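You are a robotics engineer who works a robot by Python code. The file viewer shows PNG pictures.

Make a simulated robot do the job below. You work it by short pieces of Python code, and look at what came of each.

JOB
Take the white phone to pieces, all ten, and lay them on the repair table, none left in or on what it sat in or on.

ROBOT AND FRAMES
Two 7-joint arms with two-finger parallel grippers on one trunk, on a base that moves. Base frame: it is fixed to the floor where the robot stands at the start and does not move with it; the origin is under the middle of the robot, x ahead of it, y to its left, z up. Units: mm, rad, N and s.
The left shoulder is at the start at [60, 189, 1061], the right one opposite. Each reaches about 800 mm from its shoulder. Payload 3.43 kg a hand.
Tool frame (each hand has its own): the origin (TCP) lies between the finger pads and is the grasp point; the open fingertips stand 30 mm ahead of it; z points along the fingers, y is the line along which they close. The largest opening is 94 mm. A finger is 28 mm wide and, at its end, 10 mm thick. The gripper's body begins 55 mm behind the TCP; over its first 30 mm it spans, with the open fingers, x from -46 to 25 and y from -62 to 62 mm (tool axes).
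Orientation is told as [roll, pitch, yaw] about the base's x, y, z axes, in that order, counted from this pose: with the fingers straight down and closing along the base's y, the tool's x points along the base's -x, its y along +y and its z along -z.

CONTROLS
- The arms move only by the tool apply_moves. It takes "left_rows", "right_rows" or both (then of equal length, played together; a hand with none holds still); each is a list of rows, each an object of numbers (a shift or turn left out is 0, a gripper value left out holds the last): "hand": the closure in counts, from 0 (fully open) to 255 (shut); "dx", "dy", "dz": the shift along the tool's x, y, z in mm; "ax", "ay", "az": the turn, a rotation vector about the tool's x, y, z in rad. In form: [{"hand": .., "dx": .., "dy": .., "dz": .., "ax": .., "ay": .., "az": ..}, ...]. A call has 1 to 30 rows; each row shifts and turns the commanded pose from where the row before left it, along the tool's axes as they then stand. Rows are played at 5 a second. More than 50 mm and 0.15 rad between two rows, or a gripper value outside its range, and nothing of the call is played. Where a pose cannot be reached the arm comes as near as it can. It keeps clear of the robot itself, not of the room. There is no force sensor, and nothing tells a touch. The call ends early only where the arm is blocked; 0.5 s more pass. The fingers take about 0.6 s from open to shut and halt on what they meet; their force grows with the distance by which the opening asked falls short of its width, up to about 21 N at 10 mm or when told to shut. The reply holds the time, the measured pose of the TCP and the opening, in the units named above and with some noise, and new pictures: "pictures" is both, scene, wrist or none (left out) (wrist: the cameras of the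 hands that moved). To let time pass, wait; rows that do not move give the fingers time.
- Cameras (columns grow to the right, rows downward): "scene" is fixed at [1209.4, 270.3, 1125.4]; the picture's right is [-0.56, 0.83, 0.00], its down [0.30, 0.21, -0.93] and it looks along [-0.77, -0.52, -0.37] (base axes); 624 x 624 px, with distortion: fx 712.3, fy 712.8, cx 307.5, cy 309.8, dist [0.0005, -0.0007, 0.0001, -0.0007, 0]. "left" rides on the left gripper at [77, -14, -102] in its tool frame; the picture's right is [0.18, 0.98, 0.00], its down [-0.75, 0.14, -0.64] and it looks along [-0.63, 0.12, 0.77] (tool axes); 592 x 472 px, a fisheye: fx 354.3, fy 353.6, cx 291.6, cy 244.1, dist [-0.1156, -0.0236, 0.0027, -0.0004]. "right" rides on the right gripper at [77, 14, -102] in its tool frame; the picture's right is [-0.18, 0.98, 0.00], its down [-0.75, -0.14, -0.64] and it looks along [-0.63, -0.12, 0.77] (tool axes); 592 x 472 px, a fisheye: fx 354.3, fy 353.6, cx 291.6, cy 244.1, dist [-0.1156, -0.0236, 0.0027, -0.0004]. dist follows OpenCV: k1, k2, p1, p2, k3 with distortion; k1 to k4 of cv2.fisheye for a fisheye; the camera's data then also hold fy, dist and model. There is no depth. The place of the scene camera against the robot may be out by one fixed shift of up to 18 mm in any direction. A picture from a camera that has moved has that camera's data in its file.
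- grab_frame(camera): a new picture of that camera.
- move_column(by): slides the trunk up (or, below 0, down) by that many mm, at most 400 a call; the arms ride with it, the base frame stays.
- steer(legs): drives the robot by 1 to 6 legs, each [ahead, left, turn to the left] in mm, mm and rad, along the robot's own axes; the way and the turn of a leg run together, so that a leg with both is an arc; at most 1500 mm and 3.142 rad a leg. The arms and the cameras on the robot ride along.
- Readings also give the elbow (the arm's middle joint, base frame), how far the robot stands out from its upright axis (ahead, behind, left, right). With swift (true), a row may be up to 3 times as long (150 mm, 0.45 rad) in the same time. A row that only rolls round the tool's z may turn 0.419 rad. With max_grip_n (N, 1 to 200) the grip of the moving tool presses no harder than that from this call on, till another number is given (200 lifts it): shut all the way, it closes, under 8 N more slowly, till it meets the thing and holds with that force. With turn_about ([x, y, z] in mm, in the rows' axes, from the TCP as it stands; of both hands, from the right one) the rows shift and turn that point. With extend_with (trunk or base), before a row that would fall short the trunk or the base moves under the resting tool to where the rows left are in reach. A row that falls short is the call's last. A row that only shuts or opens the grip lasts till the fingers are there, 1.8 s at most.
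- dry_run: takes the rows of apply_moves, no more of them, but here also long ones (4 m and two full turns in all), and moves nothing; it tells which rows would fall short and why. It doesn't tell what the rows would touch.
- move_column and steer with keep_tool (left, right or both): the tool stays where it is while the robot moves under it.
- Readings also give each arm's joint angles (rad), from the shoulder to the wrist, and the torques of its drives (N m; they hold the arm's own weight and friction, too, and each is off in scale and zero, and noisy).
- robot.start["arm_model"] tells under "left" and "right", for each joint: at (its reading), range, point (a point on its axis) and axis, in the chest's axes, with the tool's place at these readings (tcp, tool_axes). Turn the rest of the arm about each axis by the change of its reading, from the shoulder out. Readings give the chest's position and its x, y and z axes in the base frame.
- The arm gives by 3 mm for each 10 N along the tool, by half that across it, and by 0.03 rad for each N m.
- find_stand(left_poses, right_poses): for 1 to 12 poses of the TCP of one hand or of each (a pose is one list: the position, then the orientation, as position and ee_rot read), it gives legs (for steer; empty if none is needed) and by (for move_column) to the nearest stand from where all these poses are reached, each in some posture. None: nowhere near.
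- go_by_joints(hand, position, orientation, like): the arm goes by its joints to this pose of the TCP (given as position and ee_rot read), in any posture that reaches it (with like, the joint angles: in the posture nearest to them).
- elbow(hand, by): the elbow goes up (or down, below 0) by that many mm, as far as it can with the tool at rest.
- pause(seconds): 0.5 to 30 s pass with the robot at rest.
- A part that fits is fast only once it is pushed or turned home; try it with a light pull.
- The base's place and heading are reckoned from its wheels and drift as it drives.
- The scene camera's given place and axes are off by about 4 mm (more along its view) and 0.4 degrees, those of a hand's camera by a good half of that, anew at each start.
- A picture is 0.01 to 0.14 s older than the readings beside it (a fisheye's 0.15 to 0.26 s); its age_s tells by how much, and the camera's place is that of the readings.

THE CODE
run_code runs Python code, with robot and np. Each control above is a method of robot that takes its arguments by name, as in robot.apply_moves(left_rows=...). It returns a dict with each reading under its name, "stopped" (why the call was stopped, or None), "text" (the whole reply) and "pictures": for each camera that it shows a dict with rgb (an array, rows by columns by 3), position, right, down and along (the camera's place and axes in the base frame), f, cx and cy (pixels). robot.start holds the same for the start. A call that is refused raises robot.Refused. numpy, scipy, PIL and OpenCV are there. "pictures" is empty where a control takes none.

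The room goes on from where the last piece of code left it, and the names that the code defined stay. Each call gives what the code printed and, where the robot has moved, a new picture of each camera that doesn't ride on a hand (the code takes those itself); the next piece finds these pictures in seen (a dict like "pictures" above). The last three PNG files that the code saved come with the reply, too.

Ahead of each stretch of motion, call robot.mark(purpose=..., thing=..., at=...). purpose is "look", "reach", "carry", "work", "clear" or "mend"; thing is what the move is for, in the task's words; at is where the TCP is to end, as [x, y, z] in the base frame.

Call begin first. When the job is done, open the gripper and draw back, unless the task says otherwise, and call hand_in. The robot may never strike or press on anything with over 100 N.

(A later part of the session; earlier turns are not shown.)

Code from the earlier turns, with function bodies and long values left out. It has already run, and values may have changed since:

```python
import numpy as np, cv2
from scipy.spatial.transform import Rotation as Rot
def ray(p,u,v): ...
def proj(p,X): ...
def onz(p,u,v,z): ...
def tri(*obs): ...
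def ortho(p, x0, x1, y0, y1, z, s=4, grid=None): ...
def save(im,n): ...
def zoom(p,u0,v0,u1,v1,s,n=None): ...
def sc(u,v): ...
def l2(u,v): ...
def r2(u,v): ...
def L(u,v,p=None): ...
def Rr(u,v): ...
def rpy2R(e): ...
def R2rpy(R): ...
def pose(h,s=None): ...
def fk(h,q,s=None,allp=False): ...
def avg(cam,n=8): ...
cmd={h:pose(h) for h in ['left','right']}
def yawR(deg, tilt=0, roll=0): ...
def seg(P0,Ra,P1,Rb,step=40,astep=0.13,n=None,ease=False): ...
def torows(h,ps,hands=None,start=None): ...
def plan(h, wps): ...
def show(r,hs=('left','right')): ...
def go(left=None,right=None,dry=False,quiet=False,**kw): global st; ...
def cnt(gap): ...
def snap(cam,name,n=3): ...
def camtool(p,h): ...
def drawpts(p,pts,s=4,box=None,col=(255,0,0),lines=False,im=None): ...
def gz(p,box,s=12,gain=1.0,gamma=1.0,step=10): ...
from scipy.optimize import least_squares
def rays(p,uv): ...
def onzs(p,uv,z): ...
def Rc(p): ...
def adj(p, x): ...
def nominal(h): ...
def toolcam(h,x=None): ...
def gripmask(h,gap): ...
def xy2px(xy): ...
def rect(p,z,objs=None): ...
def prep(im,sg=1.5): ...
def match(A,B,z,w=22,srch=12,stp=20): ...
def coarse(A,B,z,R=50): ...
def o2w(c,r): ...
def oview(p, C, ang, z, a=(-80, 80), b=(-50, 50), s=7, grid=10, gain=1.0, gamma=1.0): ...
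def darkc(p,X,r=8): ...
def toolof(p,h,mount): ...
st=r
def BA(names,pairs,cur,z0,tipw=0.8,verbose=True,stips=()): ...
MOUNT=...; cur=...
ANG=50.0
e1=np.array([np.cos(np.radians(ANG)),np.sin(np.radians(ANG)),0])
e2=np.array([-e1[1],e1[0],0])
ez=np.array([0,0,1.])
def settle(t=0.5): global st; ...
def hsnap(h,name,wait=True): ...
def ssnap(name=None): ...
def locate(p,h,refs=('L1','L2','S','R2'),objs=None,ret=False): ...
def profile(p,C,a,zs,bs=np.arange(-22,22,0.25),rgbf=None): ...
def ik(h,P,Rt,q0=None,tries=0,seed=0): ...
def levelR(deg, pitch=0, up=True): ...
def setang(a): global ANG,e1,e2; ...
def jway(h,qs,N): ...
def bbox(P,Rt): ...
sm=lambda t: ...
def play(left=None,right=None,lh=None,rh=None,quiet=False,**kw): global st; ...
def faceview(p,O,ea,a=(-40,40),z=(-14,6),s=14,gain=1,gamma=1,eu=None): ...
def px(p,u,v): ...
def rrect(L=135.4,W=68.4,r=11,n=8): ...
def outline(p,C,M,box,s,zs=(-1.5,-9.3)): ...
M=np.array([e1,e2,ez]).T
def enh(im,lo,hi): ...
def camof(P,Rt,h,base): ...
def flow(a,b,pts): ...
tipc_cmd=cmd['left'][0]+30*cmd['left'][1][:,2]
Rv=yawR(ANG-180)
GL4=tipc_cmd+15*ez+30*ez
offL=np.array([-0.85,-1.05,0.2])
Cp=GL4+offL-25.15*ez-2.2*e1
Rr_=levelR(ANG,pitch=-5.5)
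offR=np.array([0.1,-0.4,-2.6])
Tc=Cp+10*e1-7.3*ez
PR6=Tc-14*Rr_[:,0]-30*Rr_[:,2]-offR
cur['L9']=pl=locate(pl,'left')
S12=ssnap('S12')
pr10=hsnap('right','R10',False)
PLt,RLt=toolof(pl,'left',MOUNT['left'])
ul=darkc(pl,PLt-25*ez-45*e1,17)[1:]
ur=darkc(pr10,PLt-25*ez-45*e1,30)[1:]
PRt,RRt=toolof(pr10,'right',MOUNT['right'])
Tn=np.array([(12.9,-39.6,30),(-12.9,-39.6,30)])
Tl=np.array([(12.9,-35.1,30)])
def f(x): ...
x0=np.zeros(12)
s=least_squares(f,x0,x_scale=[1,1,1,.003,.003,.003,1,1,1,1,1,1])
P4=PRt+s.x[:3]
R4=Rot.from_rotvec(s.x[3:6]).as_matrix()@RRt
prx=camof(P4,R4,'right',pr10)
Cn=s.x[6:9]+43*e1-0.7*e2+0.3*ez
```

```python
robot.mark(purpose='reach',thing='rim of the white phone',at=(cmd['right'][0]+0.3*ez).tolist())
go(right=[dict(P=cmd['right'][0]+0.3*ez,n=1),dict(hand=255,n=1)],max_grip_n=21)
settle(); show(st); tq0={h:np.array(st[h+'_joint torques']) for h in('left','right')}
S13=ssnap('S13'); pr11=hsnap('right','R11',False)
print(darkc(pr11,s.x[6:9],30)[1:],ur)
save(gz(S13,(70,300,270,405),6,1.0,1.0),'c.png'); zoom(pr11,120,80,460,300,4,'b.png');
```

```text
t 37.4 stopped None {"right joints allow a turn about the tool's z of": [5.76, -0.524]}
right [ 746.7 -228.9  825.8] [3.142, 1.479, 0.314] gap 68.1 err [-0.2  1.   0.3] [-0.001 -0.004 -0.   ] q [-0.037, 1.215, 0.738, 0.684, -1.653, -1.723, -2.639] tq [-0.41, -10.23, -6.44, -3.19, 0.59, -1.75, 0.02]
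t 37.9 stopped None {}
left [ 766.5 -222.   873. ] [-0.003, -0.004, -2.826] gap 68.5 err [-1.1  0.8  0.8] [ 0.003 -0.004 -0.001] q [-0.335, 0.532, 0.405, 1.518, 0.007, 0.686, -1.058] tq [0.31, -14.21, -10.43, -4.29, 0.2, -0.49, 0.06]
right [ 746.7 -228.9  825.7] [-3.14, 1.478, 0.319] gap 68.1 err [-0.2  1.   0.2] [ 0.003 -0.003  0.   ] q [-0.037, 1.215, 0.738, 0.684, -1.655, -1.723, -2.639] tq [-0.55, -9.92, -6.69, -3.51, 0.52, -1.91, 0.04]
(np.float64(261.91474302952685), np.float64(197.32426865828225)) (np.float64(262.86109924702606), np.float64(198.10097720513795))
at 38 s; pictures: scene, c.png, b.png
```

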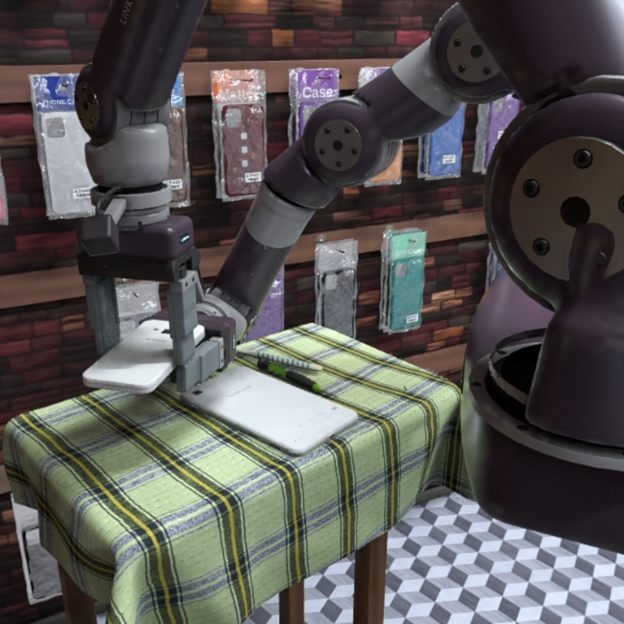

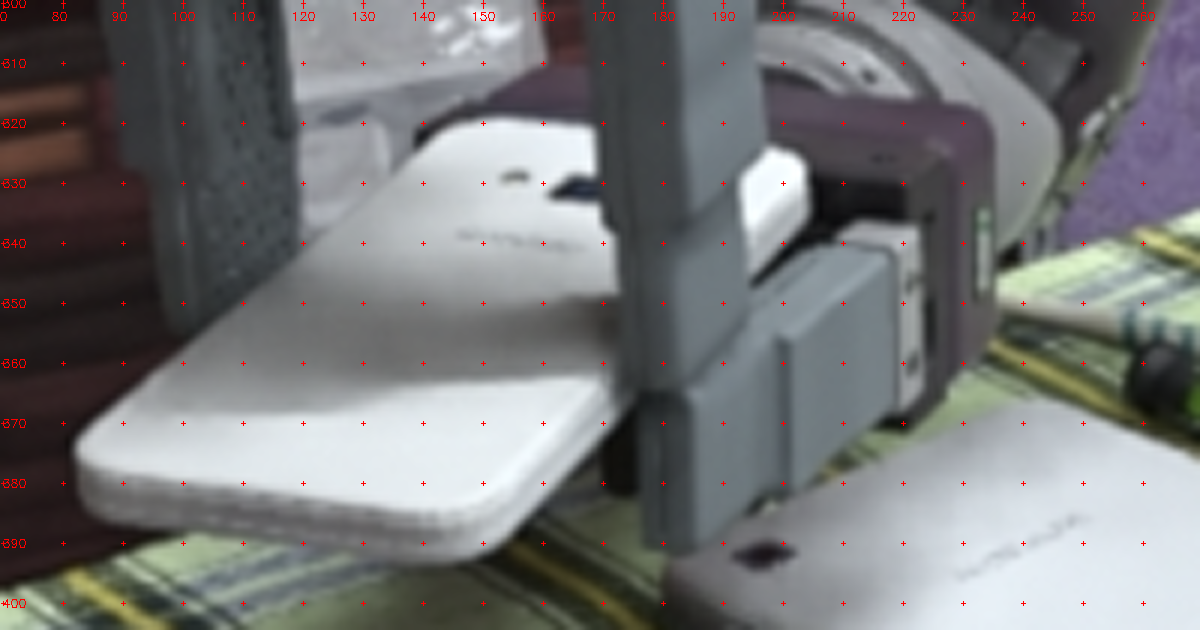

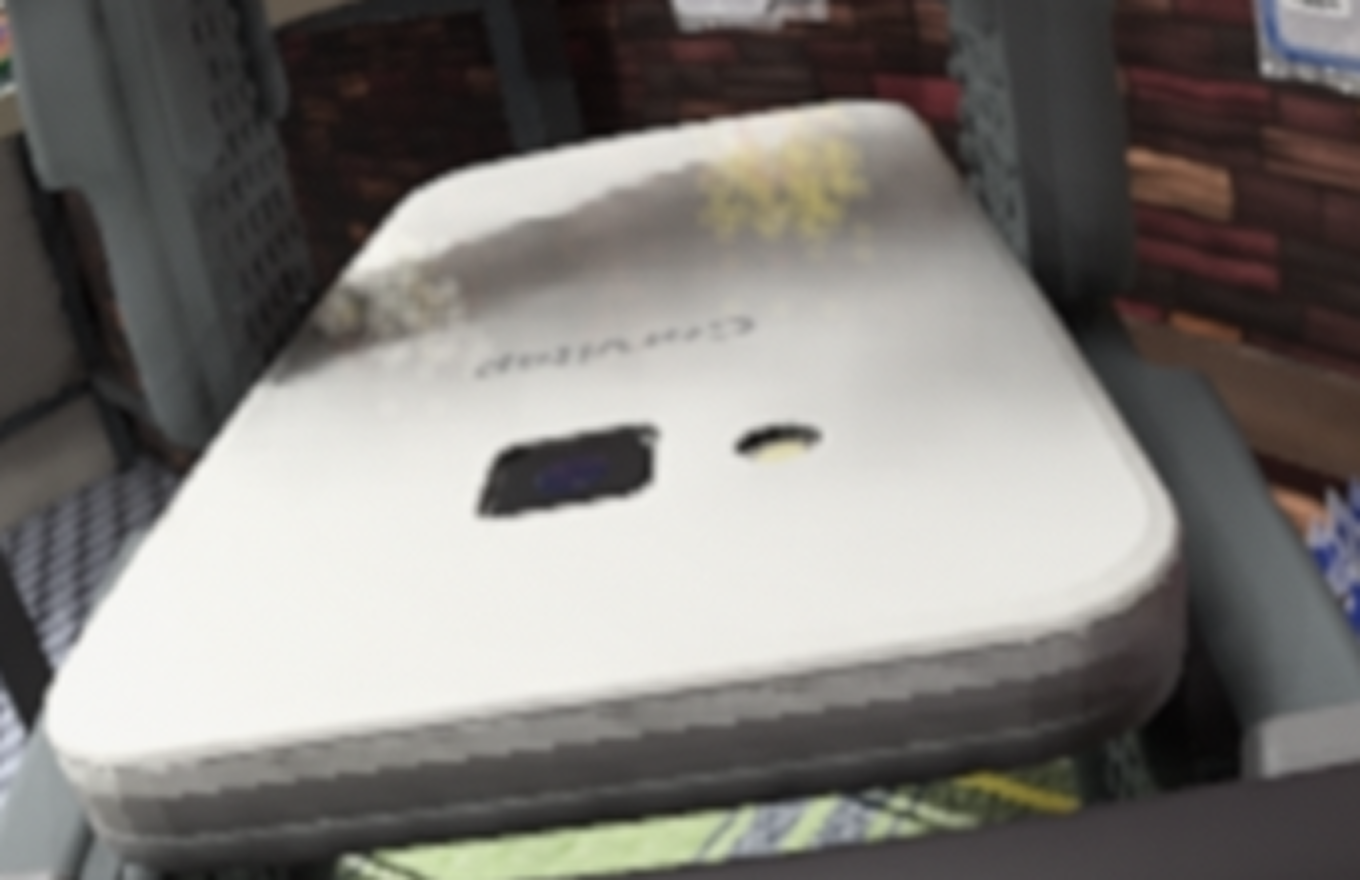

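```python
def jac(h,q):
    pts=fk(h,q,allp=True); P,Rt=fk(h,q); J=np.zeros((6,7))
    for i in range(7):
        q2=np.array(q,float); q2[i]+=1e-4; P2,R2_=fk(h,q2); J[:3,i]=(P2-P)/1e-4/1000; J[3:,i]=Rot.from_matrix(R2_@Rt.T).as_rotvec()/1e-4
    return J
def force(h,t0,s=None,at=30):
    s=st if s is None else s; q=s[h+'_joint angles']; J=jac(h,q); r=fk(h,q)[1][:,2]*at/1000
    Jp=J[:3]+np.cross(J[3:].T,r).T; w=np.array([1,.7,1,1,2,2,2.])
    return np.linalg.lstsq(Jp.T*w[:,None],(np.array(s[h+'_joint torques'])-t0)*w,rcond=None)[0].round(1)  # force that the hand exerts
robot.mark(purpose='work',thing='back cover of the white phone',at=(cmd['left'][0]+10*ez).tolist())
for i in range(2):
    go(left=[dict(P=cmd['left'][0]+3*ez,n=3)],quiet=True)
    print(st['left_position'],st['right_position'],st['left_finger_gap'],st['right_finger_gap'],force('left',tq0['left']),force('right',tq0['right']))
pr12=hsnap('right','R12'); S14=ssnap('S14'); print(force('left',tq0['left']),force('right',tq0['right']))
print(darkc(pr12,s.x[6:9],30)[1:],ur)
save(gz(S14,(70,300,270,405),6,1.0,1.0),'c.png'); zoom(pr12,120,80,460,300,4,'b.png');
```

```text
[766.4, -222.7, 874.5] [749.0, -229.0, 825.7] 68.5 68.2 [1.5 0.9 4.3] [-0.1 -1.3 -4.9]
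[765.8, -224.1, 875.9] [748.4, -229.9, 828.8] 68.5 68.2 [ 0.6  2.8 11.3] [  0.8  -4.  -12.5]
[ 0.6  2.5 11.2] [  1.   -3.7 -12.9]
(np.float64(262.07461382540015), np.float64(196.42859727241705)) (np.float64(262.86109924702606), np.float64(198.10097720513795))
at 40 s; pictures: scene, c.png, b.png
```

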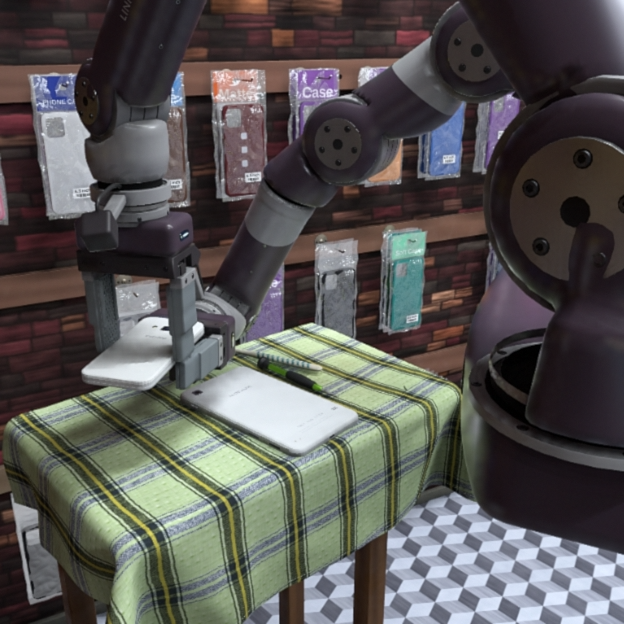

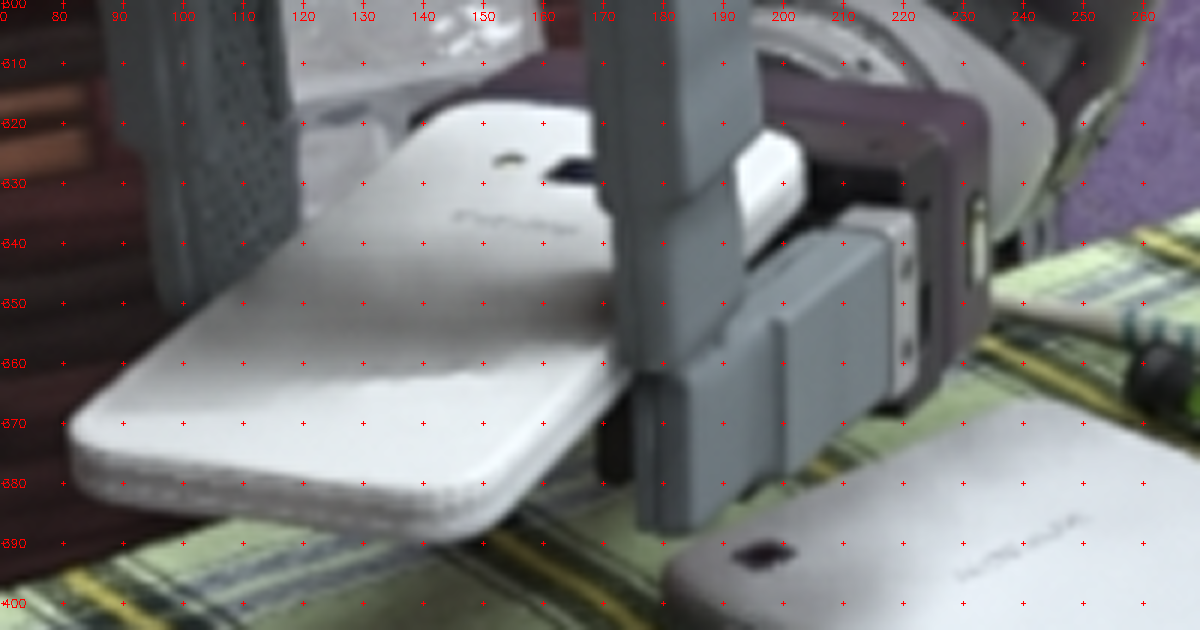

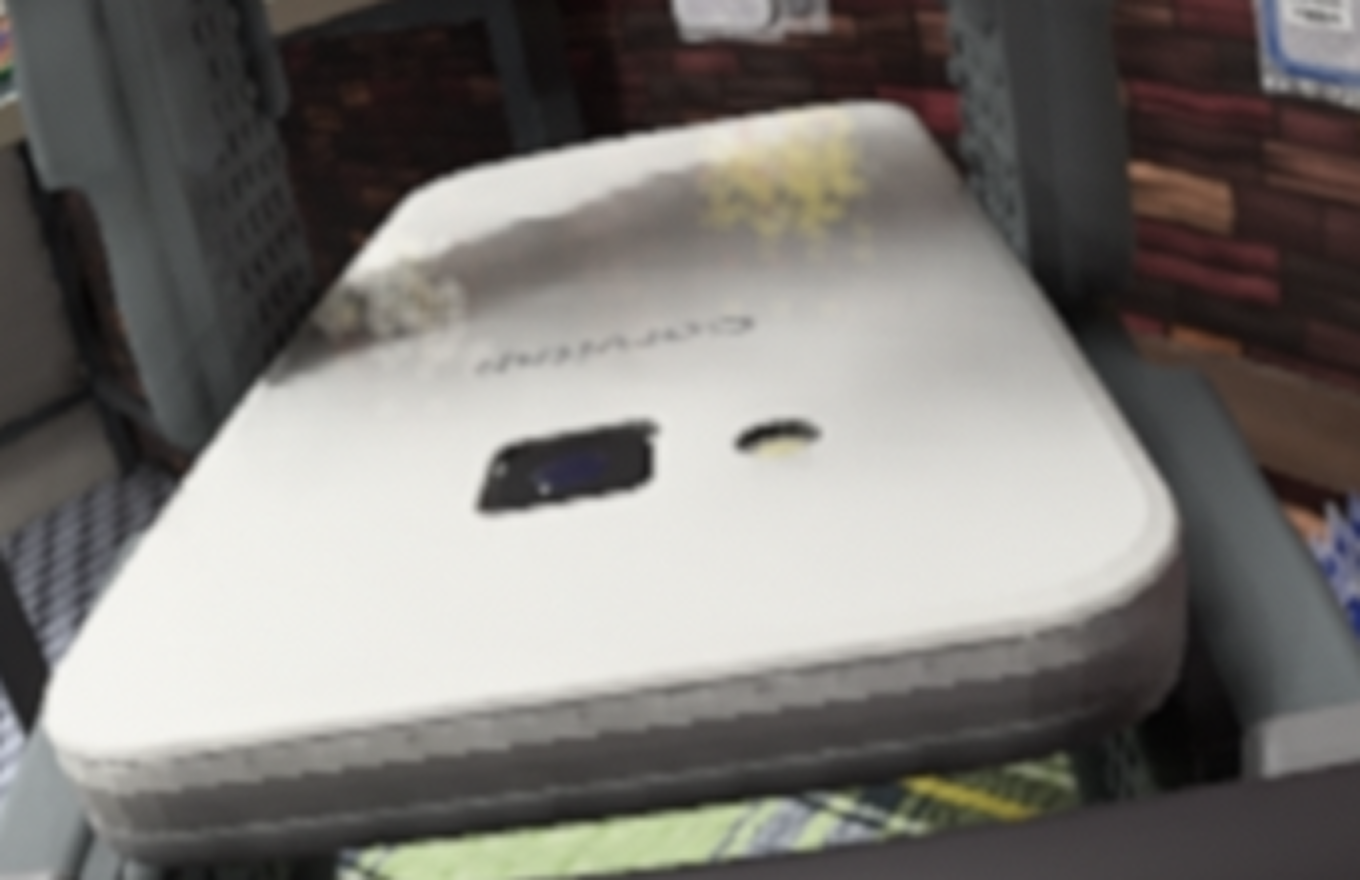

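```python
prev=11
for i in range(4):
    go(left=[dict(P=cmd['left'][0]+1.6*ez,n=2)],quiet=True)
    fl,fr=force('left',tq0['left']),force('right',tq0['right'])
    print(st['left_position'],st['right_position'],st['left_finger_gap'],st['right_finger_gap'],fl,fr)
    if fl[2]<prev-3: break
    prev=fl[2]
pr12=hsnap('right','R12'); S14=ssnap('S14'); print(force('left',tq0['left']),force('right',tq0['right']))
print(darkc(pr12,s.x[6:9],30)[1:],ur)
save(gz(S14,(70,300,270,405),6,1.0,1.0),'c.png'); zoom(pr12,120,80,460,300,4,'b.png');
```

```text
[766.8, -223.4, 877.0] [748.4, -229.6, 829.0] 68.5 68.2 [ 1.5  2.7 11.8] [  1.5  -4.6 -14.2]
[767.0, -223.3, 877.5] [748.5, -229.6, 829.4] 68.5 68.2 [ 2.   4.6 15.4] [  1.5  -5.3 -16. ]
[767.1, -223.2, 876.5] [748.5, -229.0, 829.6] 68.5 68.2 [ 2.8  3.2 16.8] [  0.1  -4.7 -17.4]
[767.5, -223.0, 880.0] [748.2, -228.8, 830.0] 68.9 68.3 [ 2.   4.4 18.8] [  1.7  -6.2 -19.9]
[ 0.9  3.4 16.2] [  1.9  -5.2 -17.7]
(np.float64(263.2203550020227), np.float64(232.23702269021905)) (np.float64(262.86109924702606), np.float64(198.10097720513795))
at 43 s; pictures: scene, c.png, b.png
```

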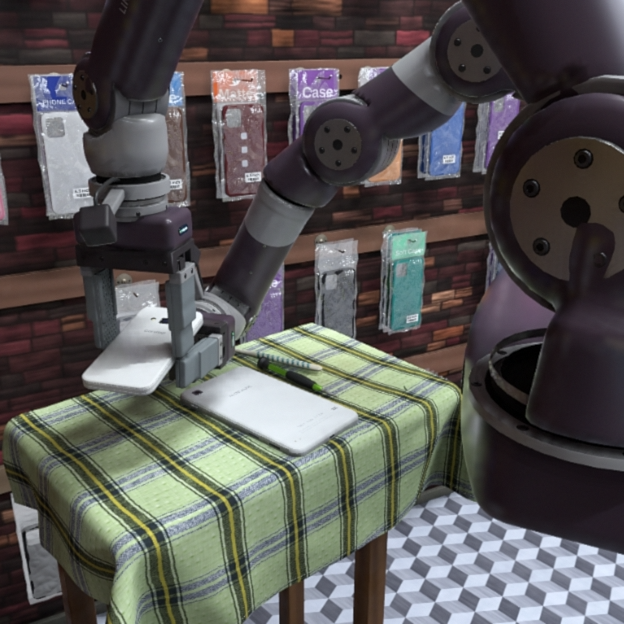

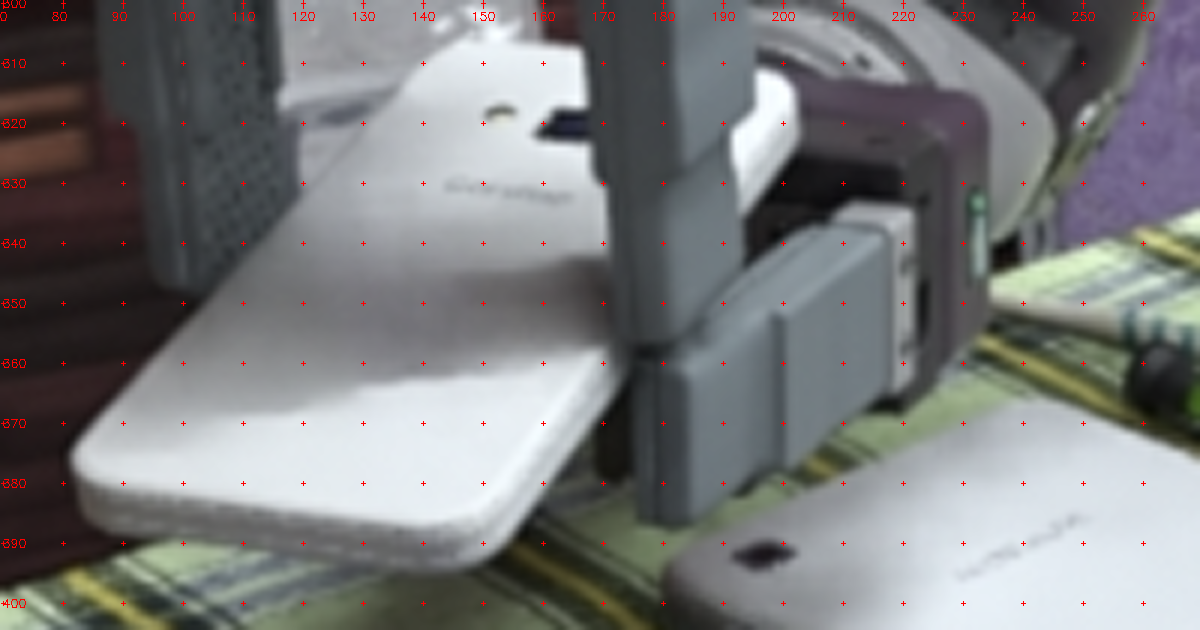

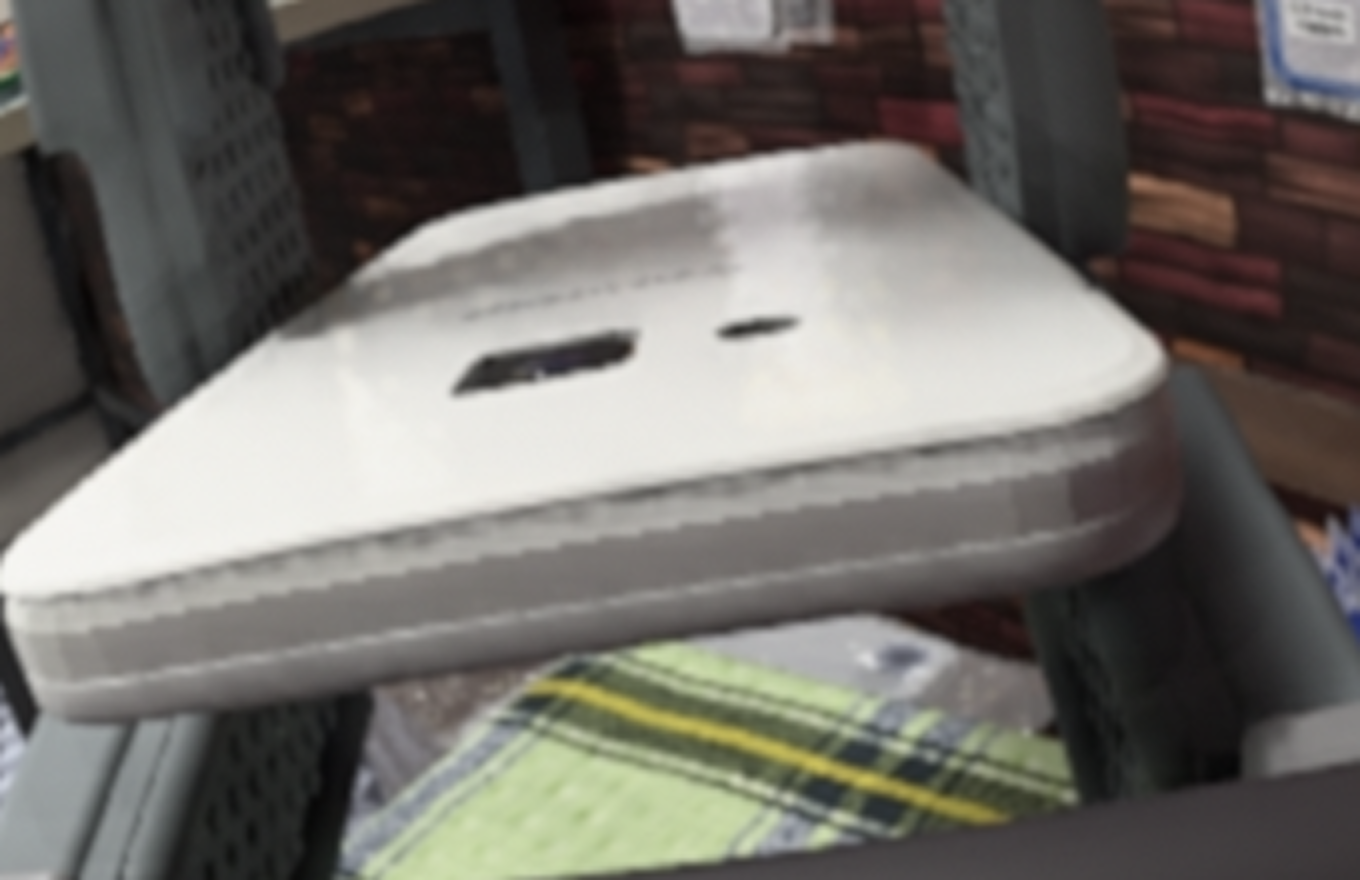

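```python
P0,Ra=cmd['left']; Pu=P0-10.4*ez
piv=Pu+offL+8.5*e1-33*ez
Rp=Rot.from_rotvec(Ra[:,1]*np.radians(7.4)).as_matrix()
P1=piv+Rp@(Pu+offL-piv)-offL; Rb=Rp@Ra
robot.mark(purpose='mend',thing='white phone',at=P1.tolist())
go(left=[dict(P=Pu,n=3),dict(P=P1,R=Rb,n=4)])
settle(); show(st); print(force('left',tq0['left']),force('right',tq0['right']))
pr13=hsnap('right','R13',False); S15=ssnap('S15')
Xc=s.x[6:9]
def darkpx(p,u,v,r):
    g=p['rgb'][v-r:v+r+1,u-r:u+r+1].astype(float).mean(2)
    w=np.clip(np.percentile(g,85)*0.75-g,0,None); vv,uu=np.mgrid[v-r:v+r+1,u-r:u+r+1]
    return round((w*uu).sum()/w.sum(),1),round((w*vv).sum()/w.sum(),1)
print(darkpx(pr13,262,197,30),darkpx(pr11,262,197,30))
save(gz(S15,(70,300,270,405),6,1.0,1.0),'c.png'); zoom(pr13,120,80,460,300,4,'b.png');
```

```text
t 44.9 stopped None {"left joints allow a turn about the tool's z of": [2.094, -3.84]}
left [ 762.6 -222.6  876.2] [-0.002, 0.123, -2.826] gap 68.6 err [-1.   1.5  3.4] [ 0.002 -0.006 -0.001] q [-0.393, 0.579, 0.374, 1.461, -0.143, 0.801, -0.892] tq [0.48, -14.06, -9.9, -3.75, -0.1, -0.32, 0.04]
t 45.4 stopped None {}
left [ 762.5 -222.4  875.9] [-0.002, 0.123, -2.826] gap 68.6 err [-1.1  1.7  3.1] [ 0.002 -0.006 -0.001] q [-0.394, 0.579, 0.374, 1.461, -0.145, 0.799, -0.89] tq [-0.41, -12.64, -9.7, -3.98, -0.01, -0.23, 0.09]
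right [ 748.2 -227.5  824.6] [-3.139, 1.476, 0.317] gap 68.2 err [ 1.3  2.4 -0.9] [ 0.    -0.001  0.   ] q [-0.037, 1.218, 0.738, 0.682, -1.655, -1.723, -2.641] tq [-0.31, -10.98, -7.25, -3.84, 0.76, -2.42, 0.02]
[-0.3  0.8 -1.8] [-0.6 -0.1  2.4]
(np.float64(261.8), np.float64(189.6)) (np.float64(261.8), np.float64(197.0))
at 45 s; pictures: scene, c.png, b.png
```

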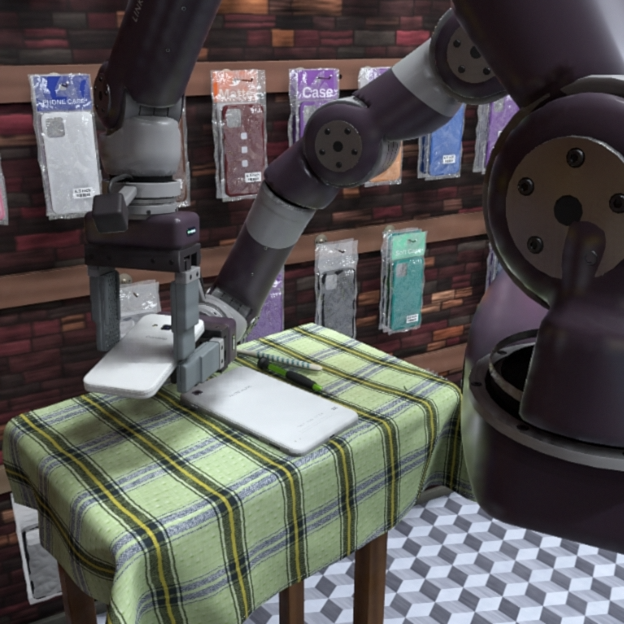

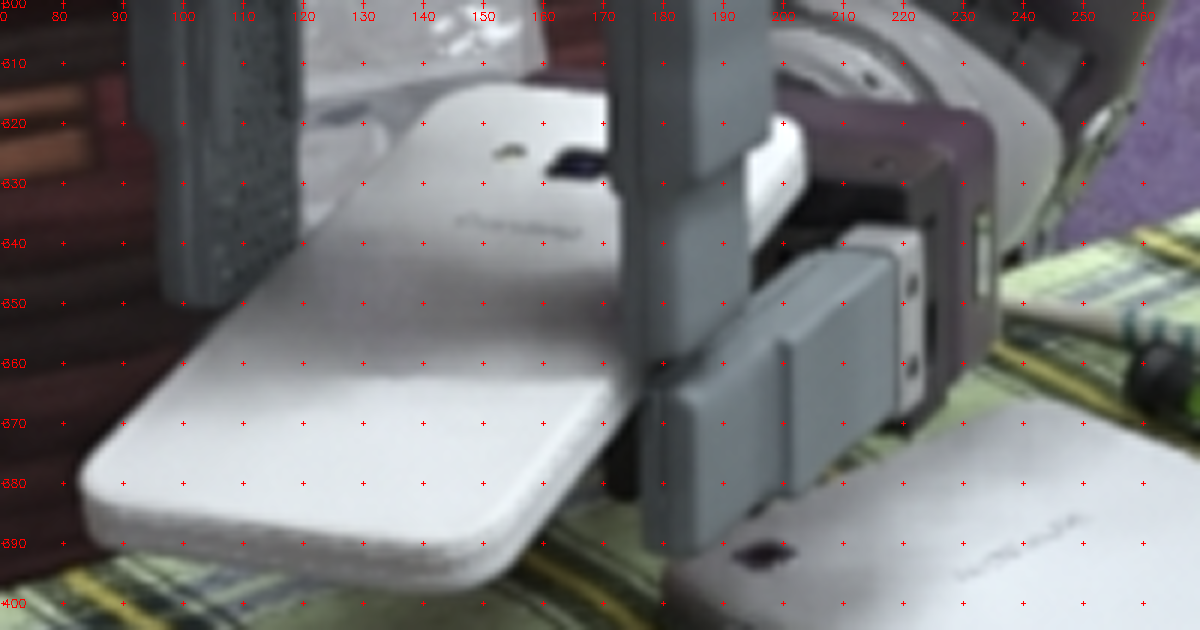

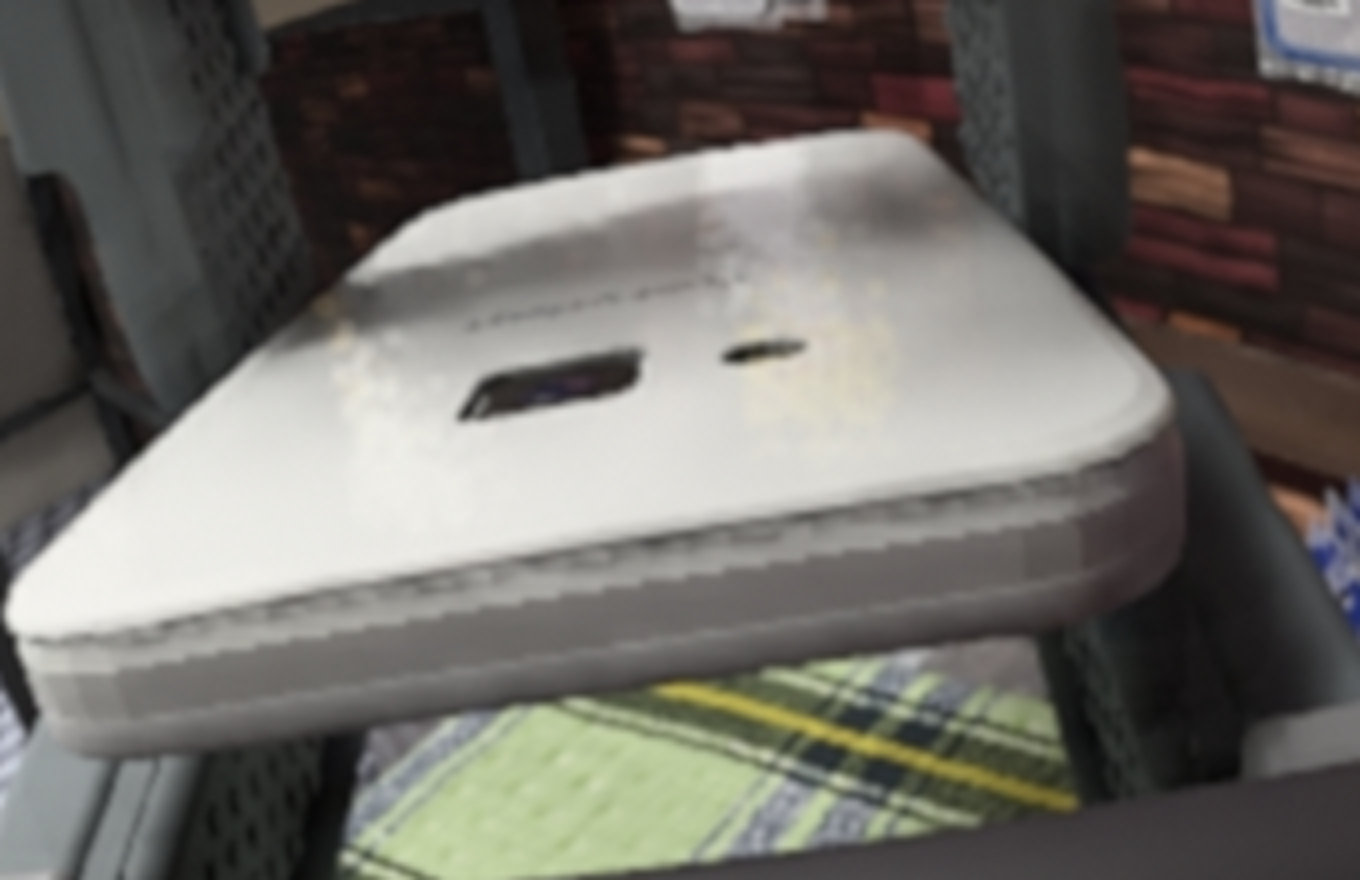

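```python
go(left=[dict(P=cmd['left'][0]-2.6*ez,n=3)])
settle(); show(st); print(force('left',tq0['left']),force('right',tq0['right']))
pr13=hsnap('right','R13',False); S15=ssnap('S15')
print(darkpx(pr13,260,188,30),darkpx(pr11,262,197,30))
save(gz(S15,(70,300,270,405),6,1.0,1.0),'c.png'); zoom(pr13,120,80,460,300,4,'b.png');
```

```text
t 46.1 stopped None {"left joints allow a turn about the tool's z of": [2.094, -3.84]}
left [ 763.  -223.8  875. ] [-0.002, 0.123, -2.826] gap 68.6 err [-0.6  0.3  4.8] [ 0.002 -0.006 -0.001] q [-0.394, 0.579, 0.375, 1.461, -0.145, 0.798, -0.888] tq [-0.15, -11.41, -7.94, -2.9, 0.0, -0.32, 0.12]
t 46.6 stopped None {}
left [ 763.  -223.9  875.3] [-0.002, 0.123, -2.826] gap 68.6 err [-0.6  0.2  5.1] [ 0.002 -0.006 -0.001] q [-0.394, 0.579, 0.375, 1.461, -0.145, 0.798, -0.888] tq [-0.05, -11.46, -7.99, -2.85, 0.04, -0.28, 0.07]
right [ 747.3 -229.4  822.8] [3.127, 1.48, 0.301] gap 68.2 err [ 0.4  0.5 -2.7] [ 0.001 -0.005 -0.001] q [-0.037, 1.218, 0.738, 0.682, -1.656, -1.719, -2.641] tq [-0.47, -12.32, -7.89, -4.05, 1.36, -3.29, 0.08]
[ 0.4  1.1 -5.7] [-0.4  0.2  6.3]
(np.float64(258.6), np.float64(177.4)) (np.float64(261.8), np.float64(197.0))
at 47 s; pictures: scene, c.png, b.png
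```

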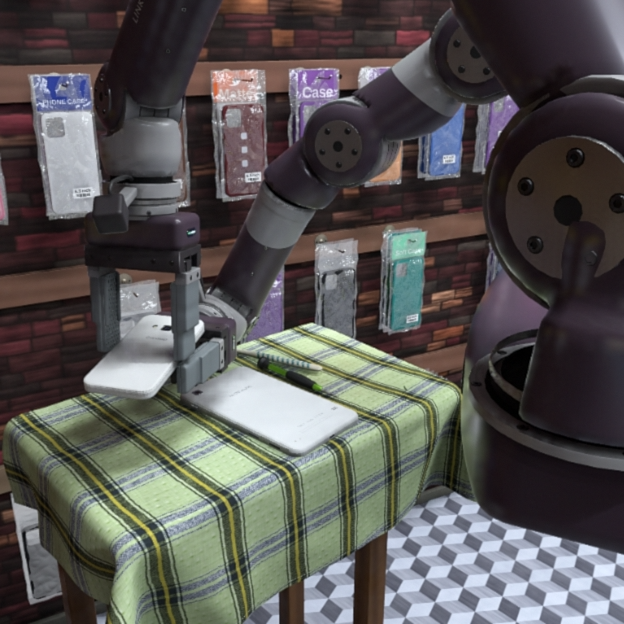

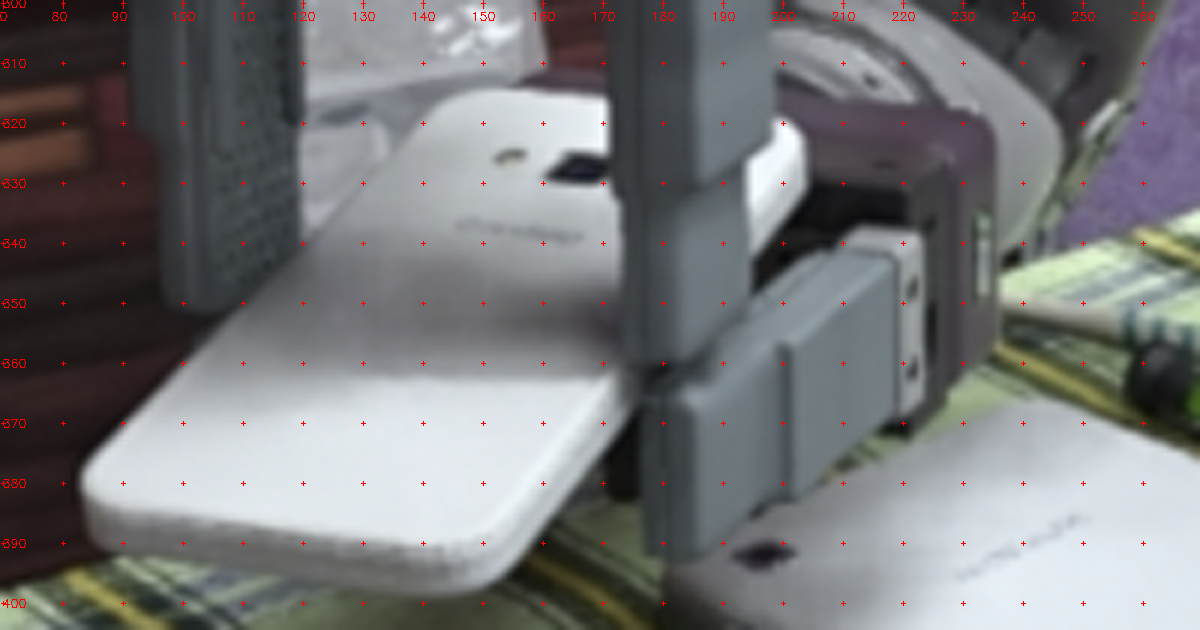

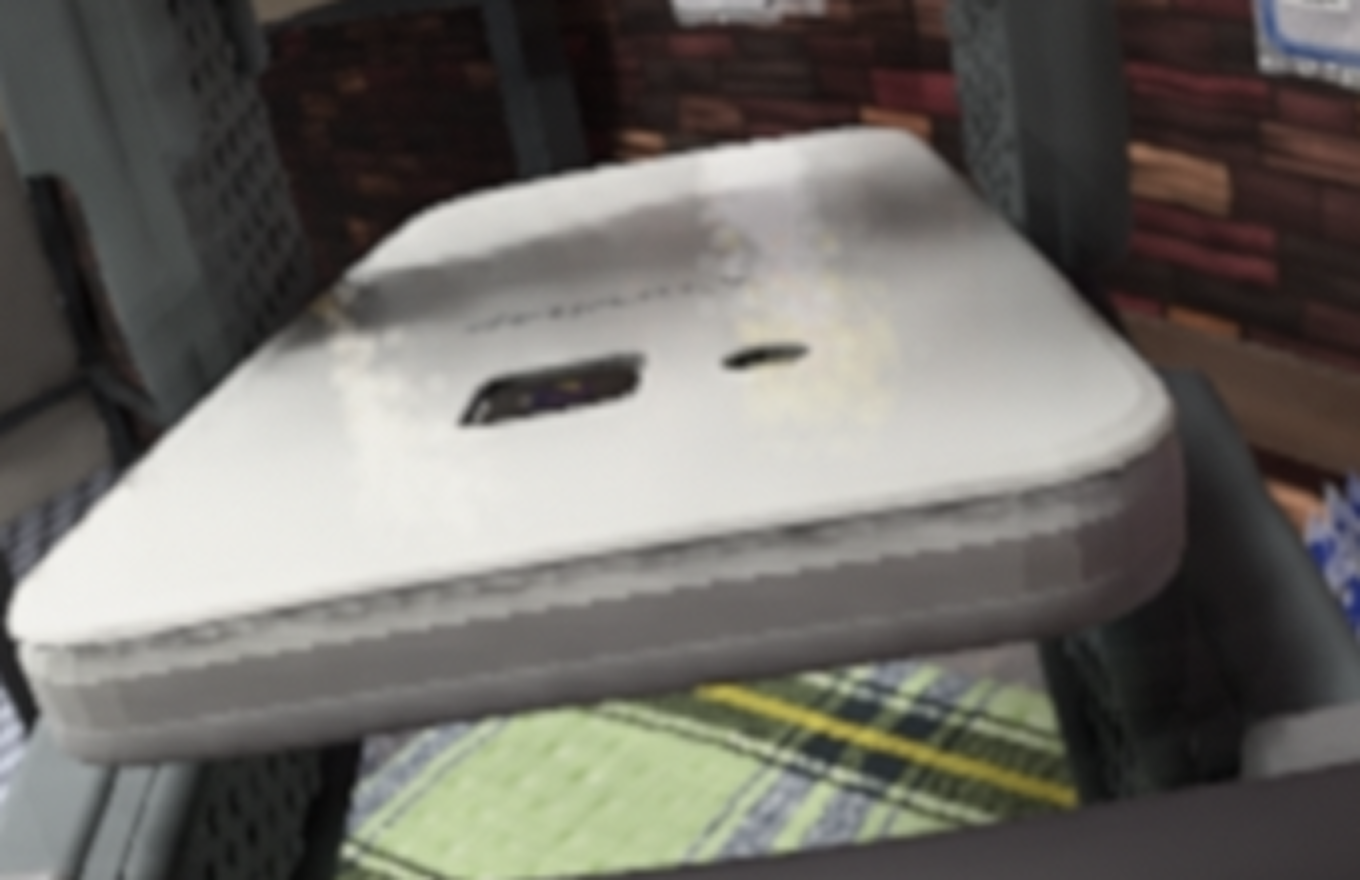

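```python
pit=np.radians(5.6); ea=e1*np.cos(pit)-ez*np.sin(pit); en=ez*np.cos(pit)+e1*np.sin(pit)
pivot=np.array([Cn[0],Cn[1],0])+11.6*e1+(846.5-8+0.7)*ez
Ctop=pivot-11.6*ea+8*en
Rl=yawR(ANG-180,tilt=-5.6); offL=np.array([-1.3,-0.7,0.0])
GL5=Ctop-52*ea-4.0*en+30*en-offL
Pu=cmd['left'][0]+3.2*ez
go(left=[dict(P=GL5,R=Rl,n=6)],dry=True)
robot.mark(purpose='reach',thing='top end of the back cover',at=GL5.tolist())
go(left=[dict(P=Pu,n=1),dict(n=1),dict(hand=cnt(78),n=1),dict(n=1),dict(P=GL5,R=Rl,n=5,ease=True)])
settle(); show(st)
pl=hsnap('left','L10',False); cur['L10']=pl=locate(pl,'left')
pr14=hsnap('right','R14',False); S16=ssnap('S16')
save(gz(S16,(70,300,270,405),6,1.0,1.0),'c.png'); zoom(pr14,100,60,480,300,3.5,'b.png'); zoom(pl,0,0,592,472,2,'a.png');
```

```text
every row is in reach
t 49.1 stopped None {"left joints allow a turn about the tool's z of": [1.92, -4.014]}
left [ 718.3 -236.6  880.8] [-0.001, -0.099, -2.826] gap 77.8 err [0.2 1.  1.6] [ 0.001 -0.001 -0.001] q [-0.398, 0.564, 0.384, 1.456, 0.129, 0.688, -1.089] tq [0.43, -13.92, -9.44, -3.28, 0.19, -0.13, 0.06]
t 49.6 stopped None {}
left [ 718.3 -237.7  880. ] [-0.001, -0.099, -2.826] gap 77.8 err [ 0.2 -0.1  0.8] [ 0.001 -0.001 -0.001] q [-0.398, 0.562, 0.384, 1.457, 0.131, 0.686, -1.089] tq [0.22, -13.28, -9.76, -3.35, 0.08, -0.1, 0.06]
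right [ 747.3 -230.   824.7] [-3.141, 1.479, 0.315] gap 68.2 err [ 0.4 -0.1 -0.8] [ 0.    -0.004  0.   ] q [-0.037, 1.216, 0.738, 0.684, -1.655, -1.721, -2.639] tq [-0.14, -10.67, -7.04, -3.56, 0.87, -1.85, 0.04]
located 93 res 0.06 corr [-0.6  0.8  0.2] TCP [ 717.48 -237.    879.62] -cmd [-0.62  0.62  0.37] [-0.0033  0.0034  0.0017]
at 50 s; pictures: scene, c.png, b.png, a.png
```

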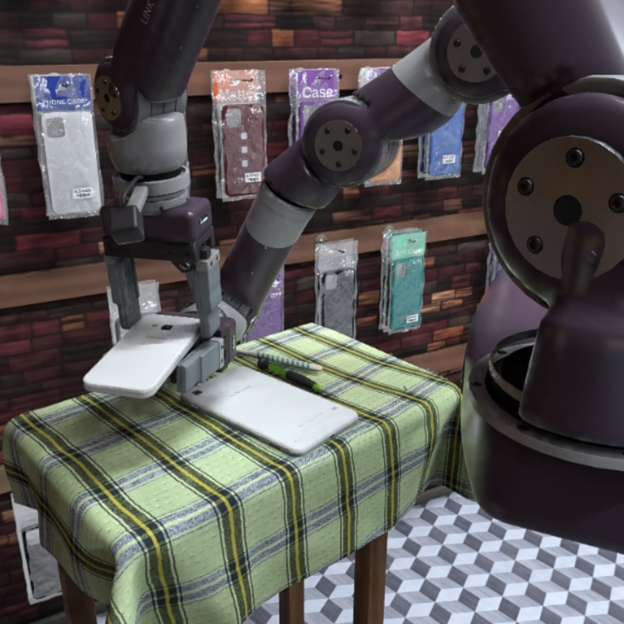

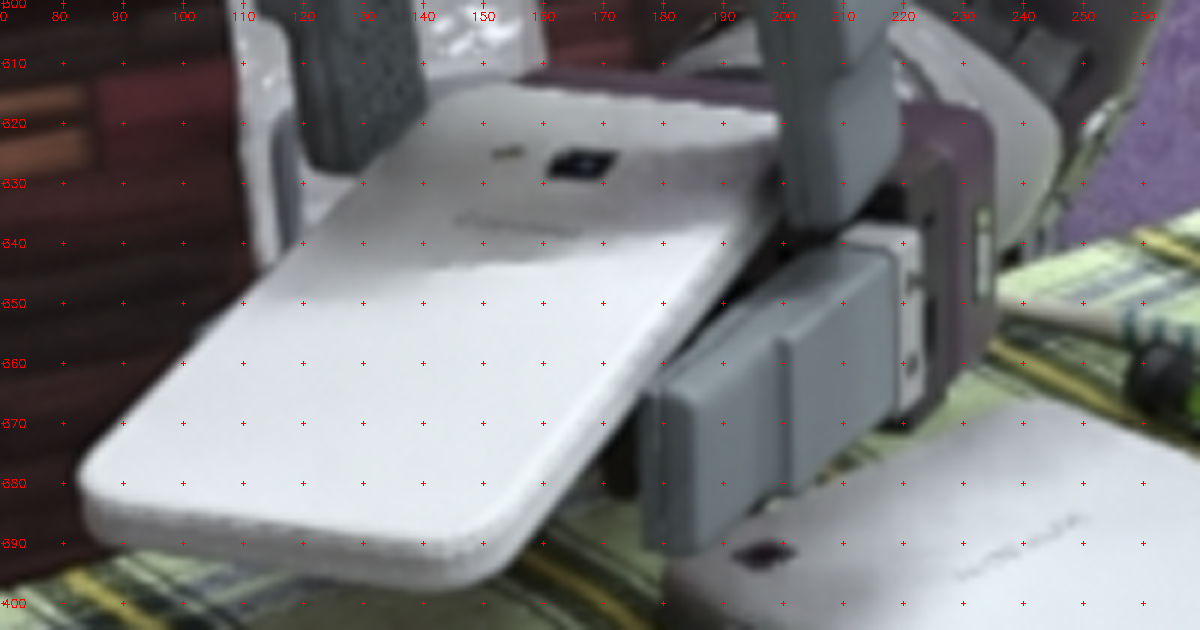

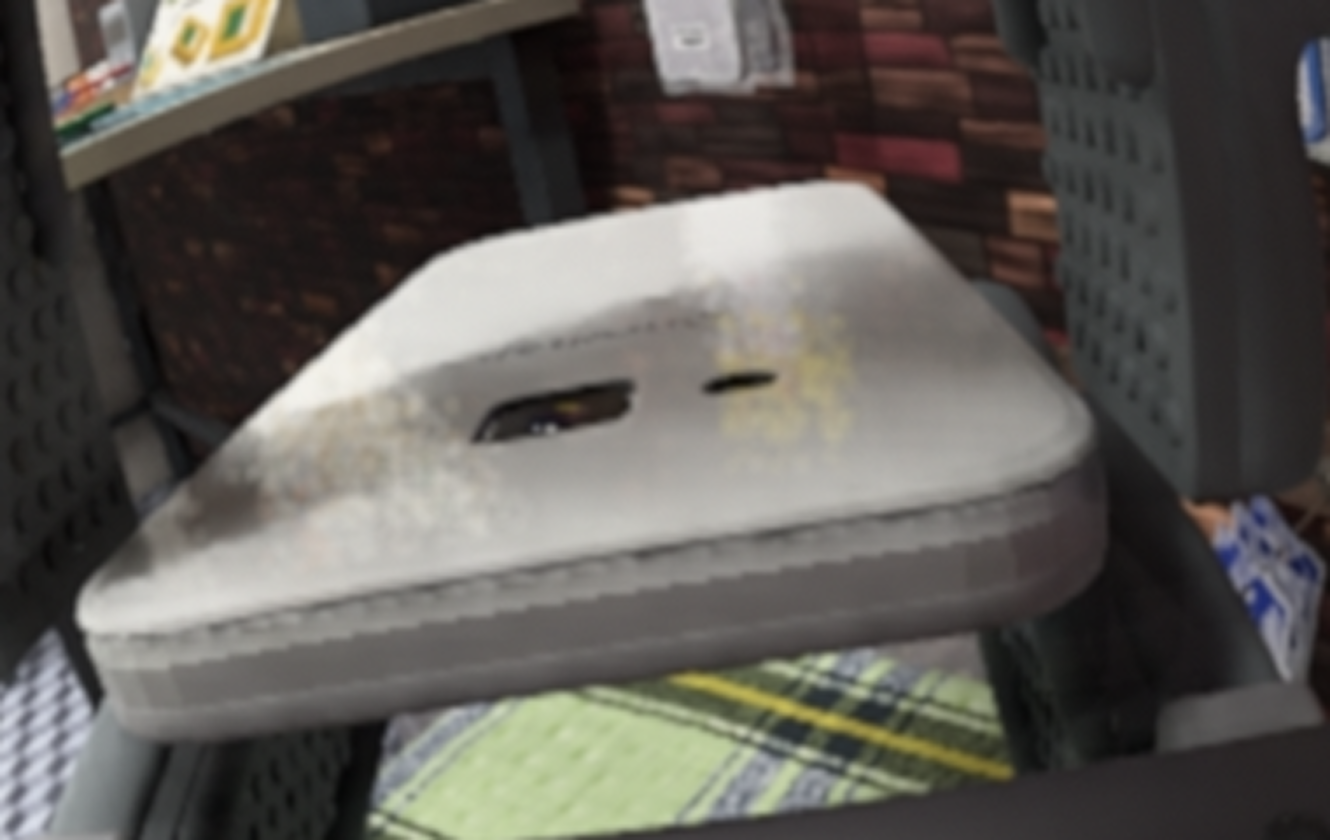

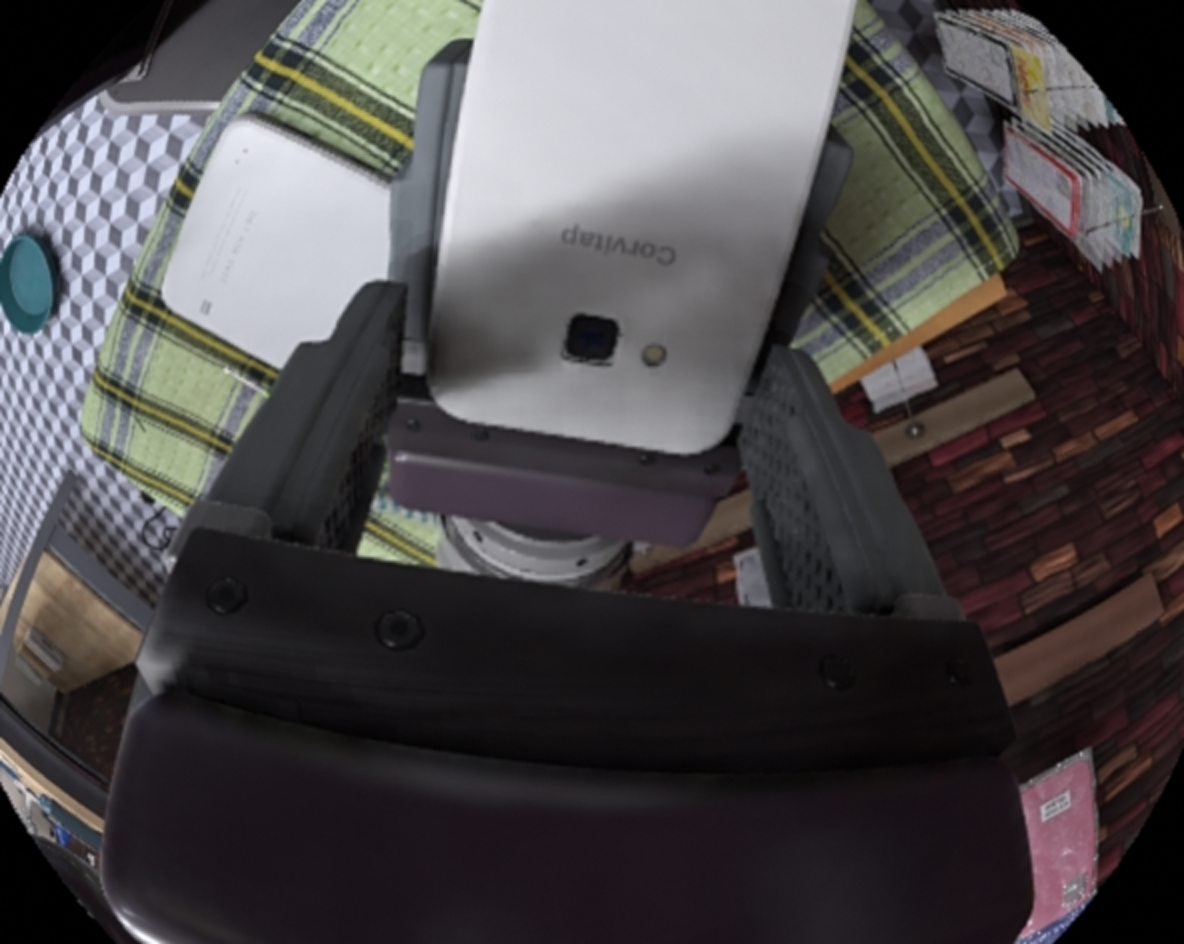

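```python
ul=darkpx(pl,296,169,17); us=darkpx(S16,166,327,7); print(ul,us)
Xl,res=tri((pl,*ul),(S16,*us)); print(Xl,res)
PLt,RLt=toolof(pl,'left',MOUNT['left'])
Mp=np.array([ea,e2,en]).T; Cn=Xl+43*ea-0.7*e2+0.3*en
print('left tip centre in phone frame',Mp.T@(PLt+30*RLt[:,2]-Cn))
save(outline(S16,Cn,Mp,(70,300,230,405),8,zs=(-3.0,-9.3,-7.2)),'c.png')
save(outline(pl,Cn,Mp,(180,0,450,250),4,zs=(-3.0,-9.3)),'a.png')
```

```text
(np.float64(295.1), np.float64(168.4)) (np.float64(166.5), np.float64(327.2))
[ 723.2 -234.8  852.7] [0.2 0.2]
left tip centre in phone frame [-51.84856147   0.3101982   -4.10750739]
at 50 s; pictures: c.png, a.png
```

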